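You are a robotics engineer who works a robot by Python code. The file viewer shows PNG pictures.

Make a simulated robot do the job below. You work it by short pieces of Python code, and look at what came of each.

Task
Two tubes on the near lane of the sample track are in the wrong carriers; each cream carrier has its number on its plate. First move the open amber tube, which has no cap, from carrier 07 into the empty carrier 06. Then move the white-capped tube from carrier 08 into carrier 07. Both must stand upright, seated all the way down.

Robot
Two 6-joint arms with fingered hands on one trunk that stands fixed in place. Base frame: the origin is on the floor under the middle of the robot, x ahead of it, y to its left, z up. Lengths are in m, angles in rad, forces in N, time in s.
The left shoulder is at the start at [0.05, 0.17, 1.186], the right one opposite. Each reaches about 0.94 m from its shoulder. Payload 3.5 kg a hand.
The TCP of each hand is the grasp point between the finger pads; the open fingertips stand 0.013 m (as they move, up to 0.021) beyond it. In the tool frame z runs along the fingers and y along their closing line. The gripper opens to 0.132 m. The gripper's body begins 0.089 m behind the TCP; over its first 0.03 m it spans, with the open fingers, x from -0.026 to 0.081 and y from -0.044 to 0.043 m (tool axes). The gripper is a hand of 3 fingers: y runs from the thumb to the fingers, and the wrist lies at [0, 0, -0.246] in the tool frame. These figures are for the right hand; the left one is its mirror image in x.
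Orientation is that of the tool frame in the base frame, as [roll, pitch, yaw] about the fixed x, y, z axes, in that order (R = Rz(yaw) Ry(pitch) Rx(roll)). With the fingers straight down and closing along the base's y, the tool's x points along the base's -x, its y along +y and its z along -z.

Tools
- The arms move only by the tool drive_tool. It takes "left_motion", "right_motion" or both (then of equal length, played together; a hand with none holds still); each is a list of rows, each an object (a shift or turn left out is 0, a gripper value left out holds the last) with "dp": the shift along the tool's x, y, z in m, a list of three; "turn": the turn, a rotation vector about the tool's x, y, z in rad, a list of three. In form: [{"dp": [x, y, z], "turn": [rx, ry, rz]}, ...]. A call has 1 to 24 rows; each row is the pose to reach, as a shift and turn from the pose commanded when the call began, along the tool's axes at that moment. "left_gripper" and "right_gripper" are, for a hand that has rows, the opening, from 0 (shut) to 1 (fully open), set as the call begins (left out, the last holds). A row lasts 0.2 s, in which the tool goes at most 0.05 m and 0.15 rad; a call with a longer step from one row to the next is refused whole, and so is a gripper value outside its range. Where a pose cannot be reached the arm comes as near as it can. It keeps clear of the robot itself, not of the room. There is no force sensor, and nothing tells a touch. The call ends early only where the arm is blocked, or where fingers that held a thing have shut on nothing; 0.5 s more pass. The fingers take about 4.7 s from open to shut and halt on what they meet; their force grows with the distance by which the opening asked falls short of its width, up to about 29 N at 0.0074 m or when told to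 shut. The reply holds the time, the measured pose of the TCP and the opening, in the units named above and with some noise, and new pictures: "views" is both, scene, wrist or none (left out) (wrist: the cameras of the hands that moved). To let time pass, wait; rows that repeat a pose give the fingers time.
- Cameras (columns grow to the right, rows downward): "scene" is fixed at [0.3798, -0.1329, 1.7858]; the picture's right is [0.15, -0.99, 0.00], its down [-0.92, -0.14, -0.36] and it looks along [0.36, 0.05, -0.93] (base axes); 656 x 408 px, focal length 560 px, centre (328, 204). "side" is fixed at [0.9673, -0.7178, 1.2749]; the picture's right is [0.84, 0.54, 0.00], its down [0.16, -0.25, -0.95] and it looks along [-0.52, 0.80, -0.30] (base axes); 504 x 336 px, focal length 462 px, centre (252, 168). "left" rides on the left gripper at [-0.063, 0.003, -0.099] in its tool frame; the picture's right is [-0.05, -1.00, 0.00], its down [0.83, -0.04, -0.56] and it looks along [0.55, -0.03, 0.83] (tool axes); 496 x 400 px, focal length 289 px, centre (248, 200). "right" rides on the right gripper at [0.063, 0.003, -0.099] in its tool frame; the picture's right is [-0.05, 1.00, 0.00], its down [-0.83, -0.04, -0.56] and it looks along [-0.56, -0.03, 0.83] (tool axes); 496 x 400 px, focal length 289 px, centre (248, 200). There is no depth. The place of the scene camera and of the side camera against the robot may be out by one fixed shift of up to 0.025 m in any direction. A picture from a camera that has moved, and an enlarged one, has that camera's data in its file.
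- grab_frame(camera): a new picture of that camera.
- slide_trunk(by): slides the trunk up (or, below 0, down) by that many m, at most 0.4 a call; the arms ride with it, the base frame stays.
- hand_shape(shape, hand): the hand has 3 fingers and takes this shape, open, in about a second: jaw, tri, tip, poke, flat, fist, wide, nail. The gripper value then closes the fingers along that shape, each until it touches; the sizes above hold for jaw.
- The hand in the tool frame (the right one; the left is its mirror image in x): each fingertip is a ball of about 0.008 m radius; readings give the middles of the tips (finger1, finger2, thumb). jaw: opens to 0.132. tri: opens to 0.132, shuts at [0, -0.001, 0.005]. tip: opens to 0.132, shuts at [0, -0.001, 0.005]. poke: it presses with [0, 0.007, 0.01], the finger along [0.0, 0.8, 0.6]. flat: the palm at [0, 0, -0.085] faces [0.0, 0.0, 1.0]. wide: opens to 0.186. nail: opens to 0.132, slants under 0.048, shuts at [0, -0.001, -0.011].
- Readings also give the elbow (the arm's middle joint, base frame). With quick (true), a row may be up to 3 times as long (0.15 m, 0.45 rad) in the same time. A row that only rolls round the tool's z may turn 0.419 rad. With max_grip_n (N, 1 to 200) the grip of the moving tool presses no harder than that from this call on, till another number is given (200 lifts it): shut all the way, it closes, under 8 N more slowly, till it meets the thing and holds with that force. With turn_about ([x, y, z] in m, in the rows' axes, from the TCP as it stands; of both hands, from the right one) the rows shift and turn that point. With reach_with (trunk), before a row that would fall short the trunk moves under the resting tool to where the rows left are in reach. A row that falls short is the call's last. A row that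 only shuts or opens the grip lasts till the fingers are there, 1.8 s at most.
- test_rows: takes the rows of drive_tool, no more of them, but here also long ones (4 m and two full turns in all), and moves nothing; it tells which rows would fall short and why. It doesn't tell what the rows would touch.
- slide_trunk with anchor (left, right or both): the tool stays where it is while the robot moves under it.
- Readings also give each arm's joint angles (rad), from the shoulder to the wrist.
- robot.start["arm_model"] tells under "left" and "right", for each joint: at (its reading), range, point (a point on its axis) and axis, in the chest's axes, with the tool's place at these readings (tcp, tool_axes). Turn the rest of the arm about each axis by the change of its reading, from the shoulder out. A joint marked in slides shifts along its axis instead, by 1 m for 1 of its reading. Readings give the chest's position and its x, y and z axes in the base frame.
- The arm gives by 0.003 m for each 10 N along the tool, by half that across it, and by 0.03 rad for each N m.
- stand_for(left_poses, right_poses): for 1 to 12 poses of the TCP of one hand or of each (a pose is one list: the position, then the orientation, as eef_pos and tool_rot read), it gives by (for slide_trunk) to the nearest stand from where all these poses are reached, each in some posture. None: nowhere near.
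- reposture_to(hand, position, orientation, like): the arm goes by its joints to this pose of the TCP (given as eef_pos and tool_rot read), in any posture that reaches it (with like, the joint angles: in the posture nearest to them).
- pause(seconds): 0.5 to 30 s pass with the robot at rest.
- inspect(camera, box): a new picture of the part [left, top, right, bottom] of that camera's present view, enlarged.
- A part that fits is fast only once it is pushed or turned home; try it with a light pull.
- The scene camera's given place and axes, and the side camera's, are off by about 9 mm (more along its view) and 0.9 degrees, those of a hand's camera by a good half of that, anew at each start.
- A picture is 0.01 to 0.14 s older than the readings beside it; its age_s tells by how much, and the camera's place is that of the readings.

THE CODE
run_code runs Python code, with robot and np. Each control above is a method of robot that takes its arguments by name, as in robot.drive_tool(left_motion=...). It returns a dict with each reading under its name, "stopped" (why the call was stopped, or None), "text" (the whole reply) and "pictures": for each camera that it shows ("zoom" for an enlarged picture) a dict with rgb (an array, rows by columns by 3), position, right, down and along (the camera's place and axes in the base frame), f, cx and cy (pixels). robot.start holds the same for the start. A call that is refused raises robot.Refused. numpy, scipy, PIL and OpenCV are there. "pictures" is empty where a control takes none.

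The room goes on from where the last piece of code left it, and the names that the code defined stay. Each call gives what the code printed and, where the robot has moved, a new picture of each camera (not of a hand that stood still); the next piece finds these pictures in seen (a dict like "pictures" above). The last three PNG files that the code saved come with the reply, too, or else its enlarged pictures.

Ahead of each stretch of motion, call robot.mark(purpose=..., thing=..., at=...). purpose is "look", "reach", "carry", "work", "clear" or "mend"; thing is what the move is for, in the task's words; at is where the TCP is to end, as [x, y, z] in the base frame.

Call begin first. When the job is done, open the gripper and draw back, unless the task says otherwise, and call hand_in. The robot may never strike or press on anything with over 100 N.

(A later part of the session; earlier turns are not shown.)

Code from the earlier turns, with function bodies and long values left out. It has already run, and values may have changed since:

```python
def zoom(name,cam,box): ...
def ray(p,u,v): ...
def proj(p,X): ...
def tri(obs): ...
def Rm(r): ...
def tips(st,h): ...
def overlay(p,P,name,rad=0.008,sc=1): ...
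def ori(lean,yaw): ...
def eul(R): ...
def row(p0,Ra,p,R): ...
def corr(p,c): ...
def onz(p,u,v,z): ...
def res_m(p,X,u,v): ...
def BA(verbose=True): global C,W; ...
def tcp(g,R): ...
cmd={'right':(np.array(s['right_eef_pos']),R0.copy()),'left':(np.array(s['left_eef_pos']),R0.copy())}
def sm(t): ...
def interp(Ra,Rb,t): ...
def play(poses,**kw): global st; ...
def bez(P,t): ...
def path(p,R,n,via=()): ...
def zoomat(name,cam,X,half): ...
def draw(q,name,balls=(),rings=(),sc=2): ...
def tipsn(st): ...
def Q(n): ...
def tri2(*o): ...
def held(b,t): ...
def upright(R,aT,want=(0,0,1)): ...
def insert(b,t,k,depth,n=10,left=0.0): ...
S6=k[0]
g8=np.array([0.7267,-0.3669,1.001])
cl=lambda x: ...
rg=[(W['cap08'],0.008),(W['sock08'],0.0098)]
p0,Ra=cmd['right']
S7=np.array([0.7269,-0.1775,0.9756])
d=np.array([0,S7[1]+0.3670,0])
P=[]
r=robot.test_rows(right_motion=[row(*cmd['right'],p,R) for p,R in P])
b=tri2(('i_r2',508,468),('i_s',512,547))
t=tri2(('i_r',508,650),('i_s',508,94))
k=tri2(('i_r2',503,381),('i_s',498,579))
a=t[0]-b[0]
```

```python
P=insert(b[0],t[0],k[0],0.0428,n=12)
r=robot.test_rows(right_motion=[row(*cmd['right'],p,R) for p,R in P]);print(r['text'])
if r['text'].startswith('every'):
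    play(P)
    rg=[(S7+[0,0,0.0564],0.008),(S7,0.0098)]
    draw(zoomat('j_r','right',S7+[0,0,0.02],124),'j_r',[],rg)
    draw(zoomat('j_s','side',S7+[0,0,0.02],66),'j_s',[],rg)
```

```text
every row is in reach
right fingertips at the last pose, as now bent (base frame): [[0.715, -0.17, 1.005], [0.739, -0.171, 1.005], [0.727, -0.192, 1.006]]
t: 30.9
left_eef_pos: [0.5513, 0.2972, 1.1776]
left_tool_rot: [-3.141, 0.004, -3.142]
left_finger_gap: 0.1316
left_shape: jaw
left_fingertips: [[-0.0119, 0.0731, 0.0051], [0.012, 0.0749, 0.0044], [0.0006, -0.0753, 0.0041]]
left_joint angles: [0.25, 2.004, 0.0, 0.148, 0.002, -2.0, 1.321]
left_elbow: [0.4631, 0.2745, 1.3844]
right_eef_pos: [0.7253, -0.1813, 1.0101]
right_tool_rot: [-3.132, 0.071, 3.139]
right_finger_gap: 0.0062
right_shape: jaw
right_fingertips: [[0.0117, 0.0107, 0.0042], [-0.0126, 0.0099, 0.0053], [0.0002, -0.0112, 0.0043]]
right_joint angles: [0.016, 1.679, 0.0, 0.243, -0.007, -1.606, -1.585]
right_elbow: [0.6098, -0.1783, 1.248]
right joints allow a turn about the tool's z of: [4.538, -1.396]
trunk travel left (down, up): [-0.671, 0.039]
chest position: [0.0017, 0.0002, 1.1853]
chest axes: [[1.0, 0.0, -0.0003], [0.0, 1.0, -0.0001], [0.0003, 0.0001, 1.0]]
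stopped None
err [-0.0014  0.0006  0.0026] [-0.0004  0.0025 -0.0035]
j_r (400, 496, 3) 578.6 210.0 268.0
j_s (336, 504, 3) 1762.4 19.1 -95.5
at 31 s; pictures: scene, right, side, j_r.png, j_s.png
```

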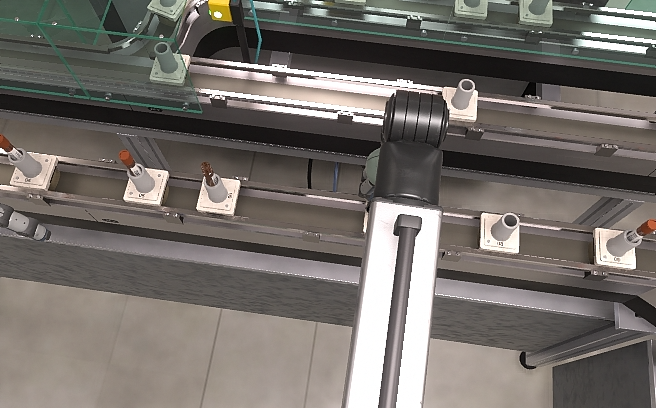

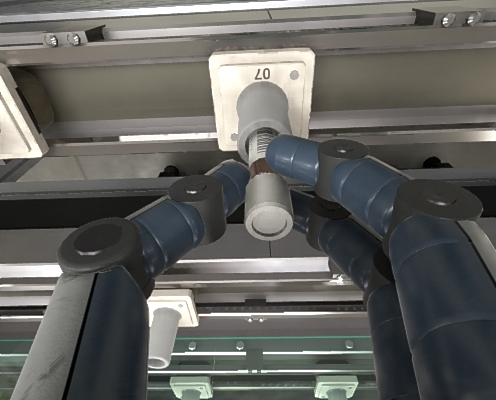

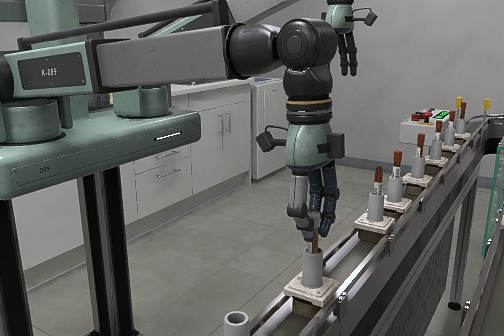

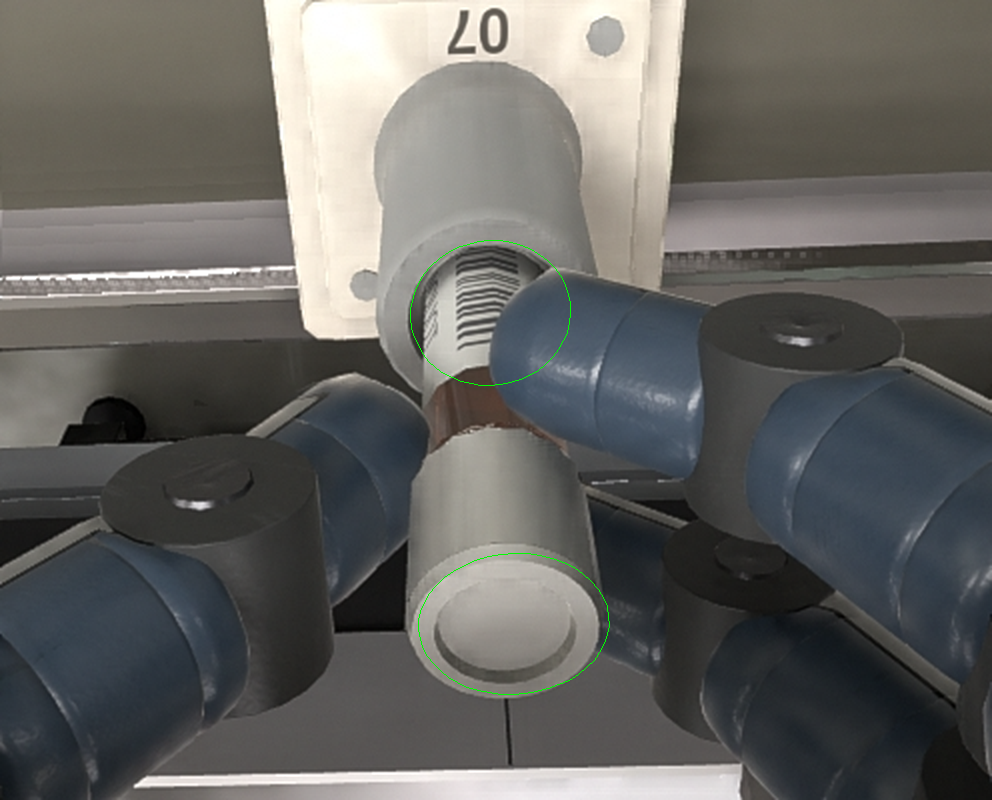

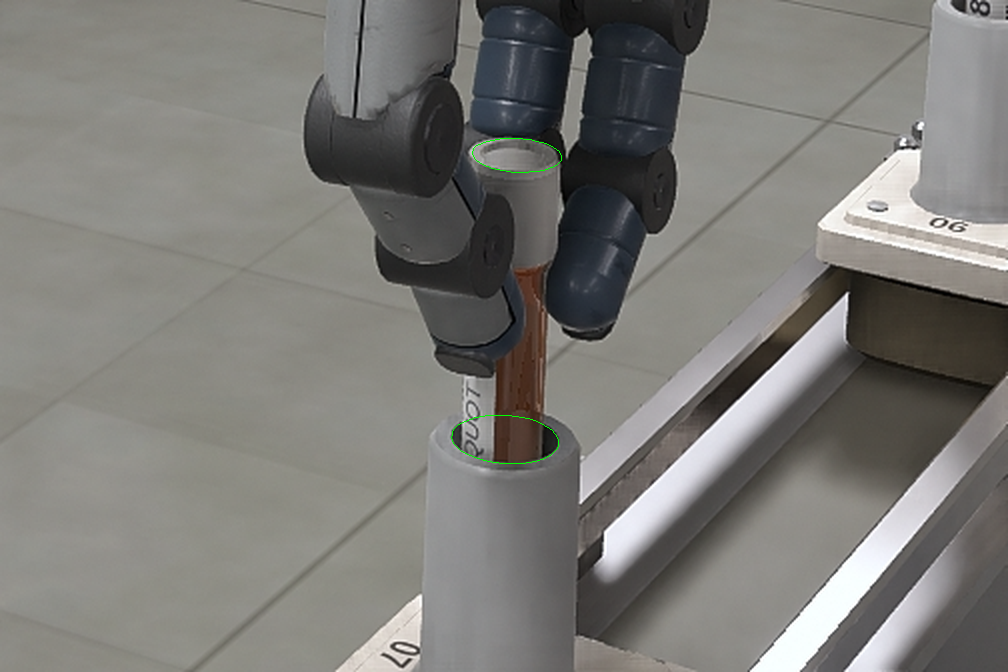

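```python
p0,Ra=cmd['right'];T=p0+[-0.11,0,0.12]
robot.mark(purpose='clear',thing='white-capped tube in carrier 07',at=T.tolist())
play([cmd['right']],right_gripper=0.26)
P=[(p0+[-0.11*sm(cl((i-4)/8)),0,0.12*sm(cl(i/10))],Ra) for i in range(1,13)]
play(P,right_gripper=0.7)
draw(zoomat('k_s7','side',S7+[0,0,0.01],66),'k_s7',[],[(S7+[0,0,0.0564],0.008),(S7,0.0098)])
draw(zoomat('k_s6','side',S6+[0,0,0.01],54),'k_s6',[],[(S6+[0,0,0.0531],0.0068),(S6,0.0098)])
draw(zoomat('k_c','scene',(S6+S7)/2,160),'k_c',[],[],sc=1)
```

```text
t: 32.3
left_eef_pos: [0.5513, 0.2972, 1.1776]
left_tool_rot: [-3.141, 0.004, -3.142]
left_finger_gap: 0.1316
left_shape: jaw
left_fingertips: [[-0.0119, 0.0731, 0.0051], [0.012, 0.0749, 0.0044], [0.0006, -0.0753, 0.0041]]
left_joint angles: [0.25, 2.004, 0.0, 0.148, 0.002, -2.0, 1.321]
left_elbow: [0.4631, 0.2745, 1.3844]
right_eef_pos: [0.7253, -0.1815, 1.01]
right_tool_rot: [-3.132, 0.071, 3.139]
right_finger_gap: 0.0345
right_shape: jaw
right_fingertips: [[0.0112, 0.0249, 0.0059], [-0.0117, 0.0255, 0.0048], [0.0004, -0.0274, 0.0033]]
right_joint angles: [0.016, 1.677, 0.0, 0.243, -0.009, -1.606, -1.585]
right_elbow: [0.6099, -0.1793, 1.2485]
right joints allow a turn about the tool's z of: [4.538, -1.396]
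trunk travel left (down, up): [-0.671, 0.039]
chest position: [0.0017, 0.0002, 1.1853]
chest axes: [[1.0, 0.0, -0.0003], [0.0, 1.0, -0.0001], [0.0003, 0.0001, 1.0]]
stopped None
err [-0.0014  0.0004  0.0025] [-0.0004  0.0025 -0.0035]
t: 35.1
left_eef_pos: [0.5511, 0.2972, 1.1777]
left_tool_rot: [-3.141, 0.004, -3.142]
left_finger_gap: 0.1316
left_shape: jaw
left_fingertips: [[-0.0119, 0.0731, 0.0051], [0.012, 0.0749, 0.0044], [0.0006, -0.0753, 0.0041]]
left_joint angles: [0.25, 2.004, 0.0, 0.148, 0.002, -2.0, 1.321]
left_elbow: [0.4631, 0.2745, 1.3844]
right_eef_pos: [0.6165, -0.1808, 1.1291]
right_tool_rot: [-3.133, 0.072, 3.14]
right_finger_gap: 0.0912
right_shape: jaw
right_fingertips: [[0.0114, 0.0545, 0.0051], [-0.0123, 0.0542, 0.0044], [-0.0008, -0.0547, 0.0035]]
right_joint angles: [0.017, 1.906, 0.0, 0.161, -0.009, -1.833, -1.588]
right_elbow: [0.5056, -0.1777, 1.3417]
right joints allow a turn about the tool's z of: [4.538, -1.396]
trunk travel left (down, up): [-0.671, 0.039]
chest position: [0.0015, 0.0002, 1.1853]
chest axes: [[1.0, 0.0, -0.0002], [0.0, 1.0, -0.0001], [0.0002, 0.0001, 1.0]]
stopped None
err [-0.0002  0.0011  0.0016] [ 0.0005  0.0015 -0.0024]
k_s7 (336, 504, 3) 1762.4 19.1 -122.2
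k_s6 (336, 504, 3) 2154.0 -331.3 74.7
k_c (408, 656, 3) 1149.0 387.4 229.6
at 35 s; pictures: scene, right, side, k_s7.png, k_s6.png, k_c.png
```

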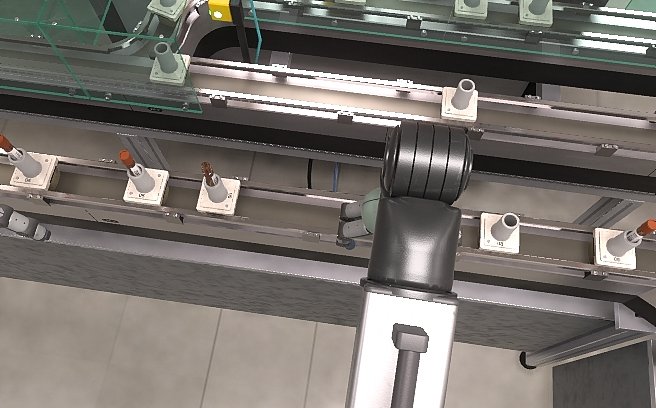

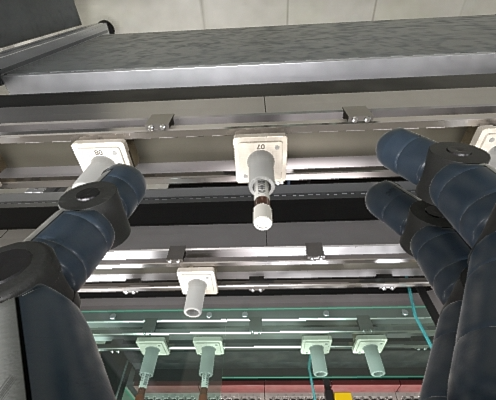

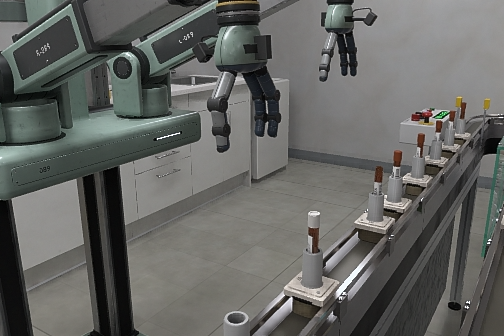

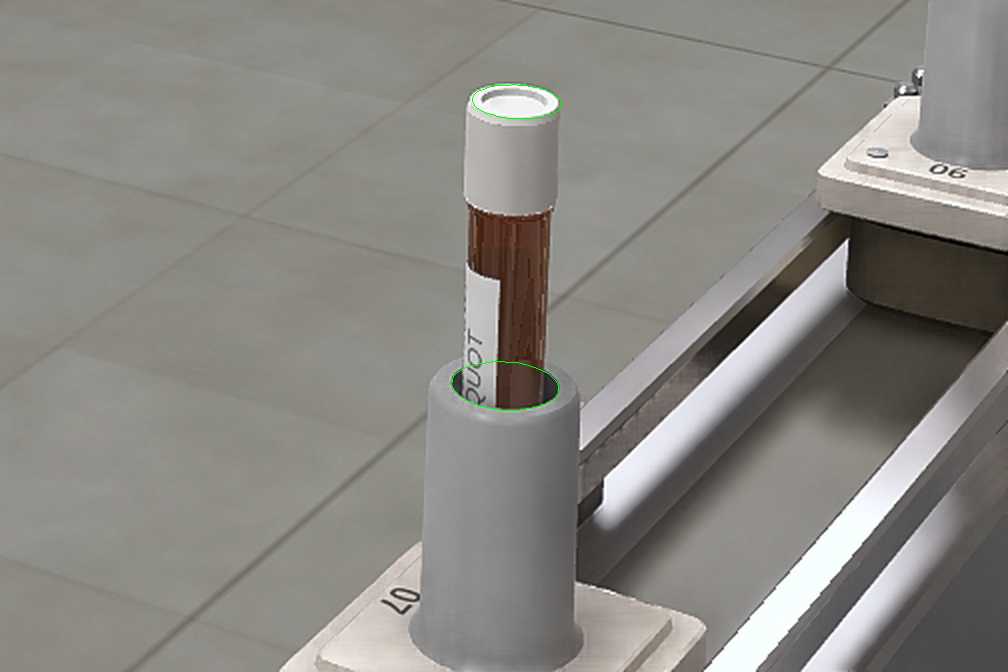

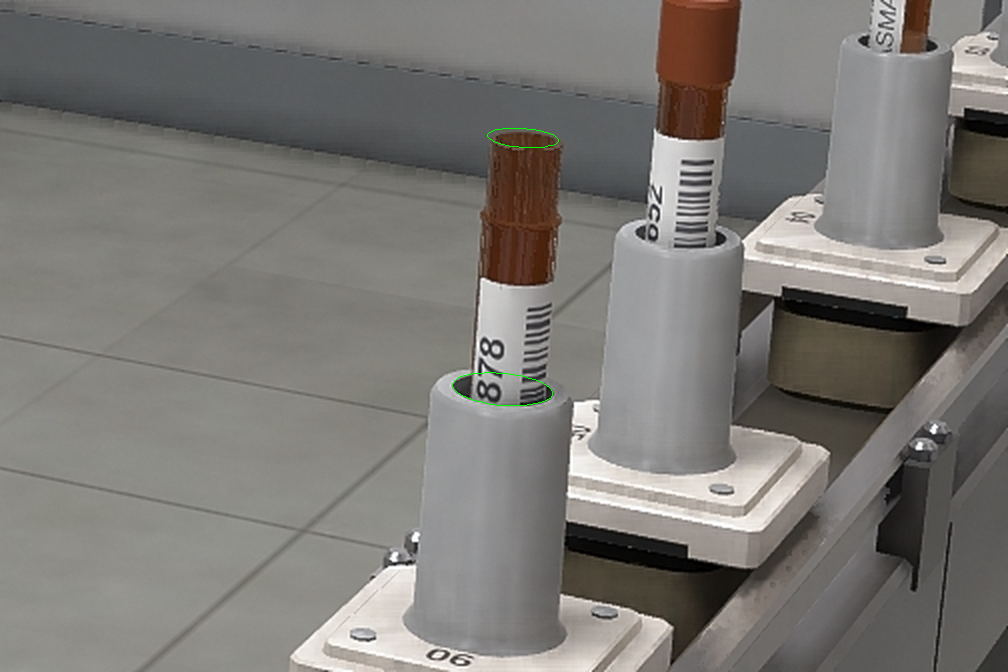

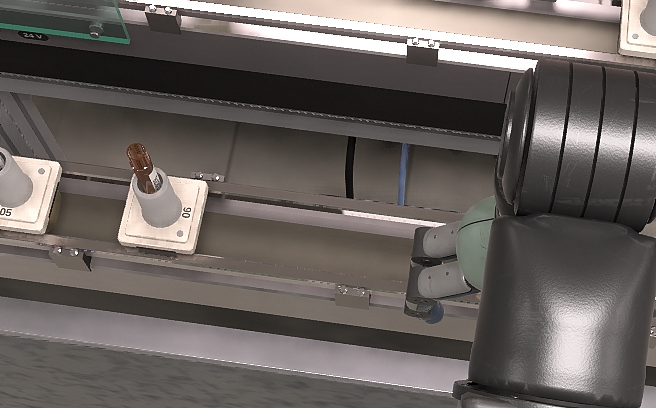

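Request:
hand_in()

```text
Handed in.
```

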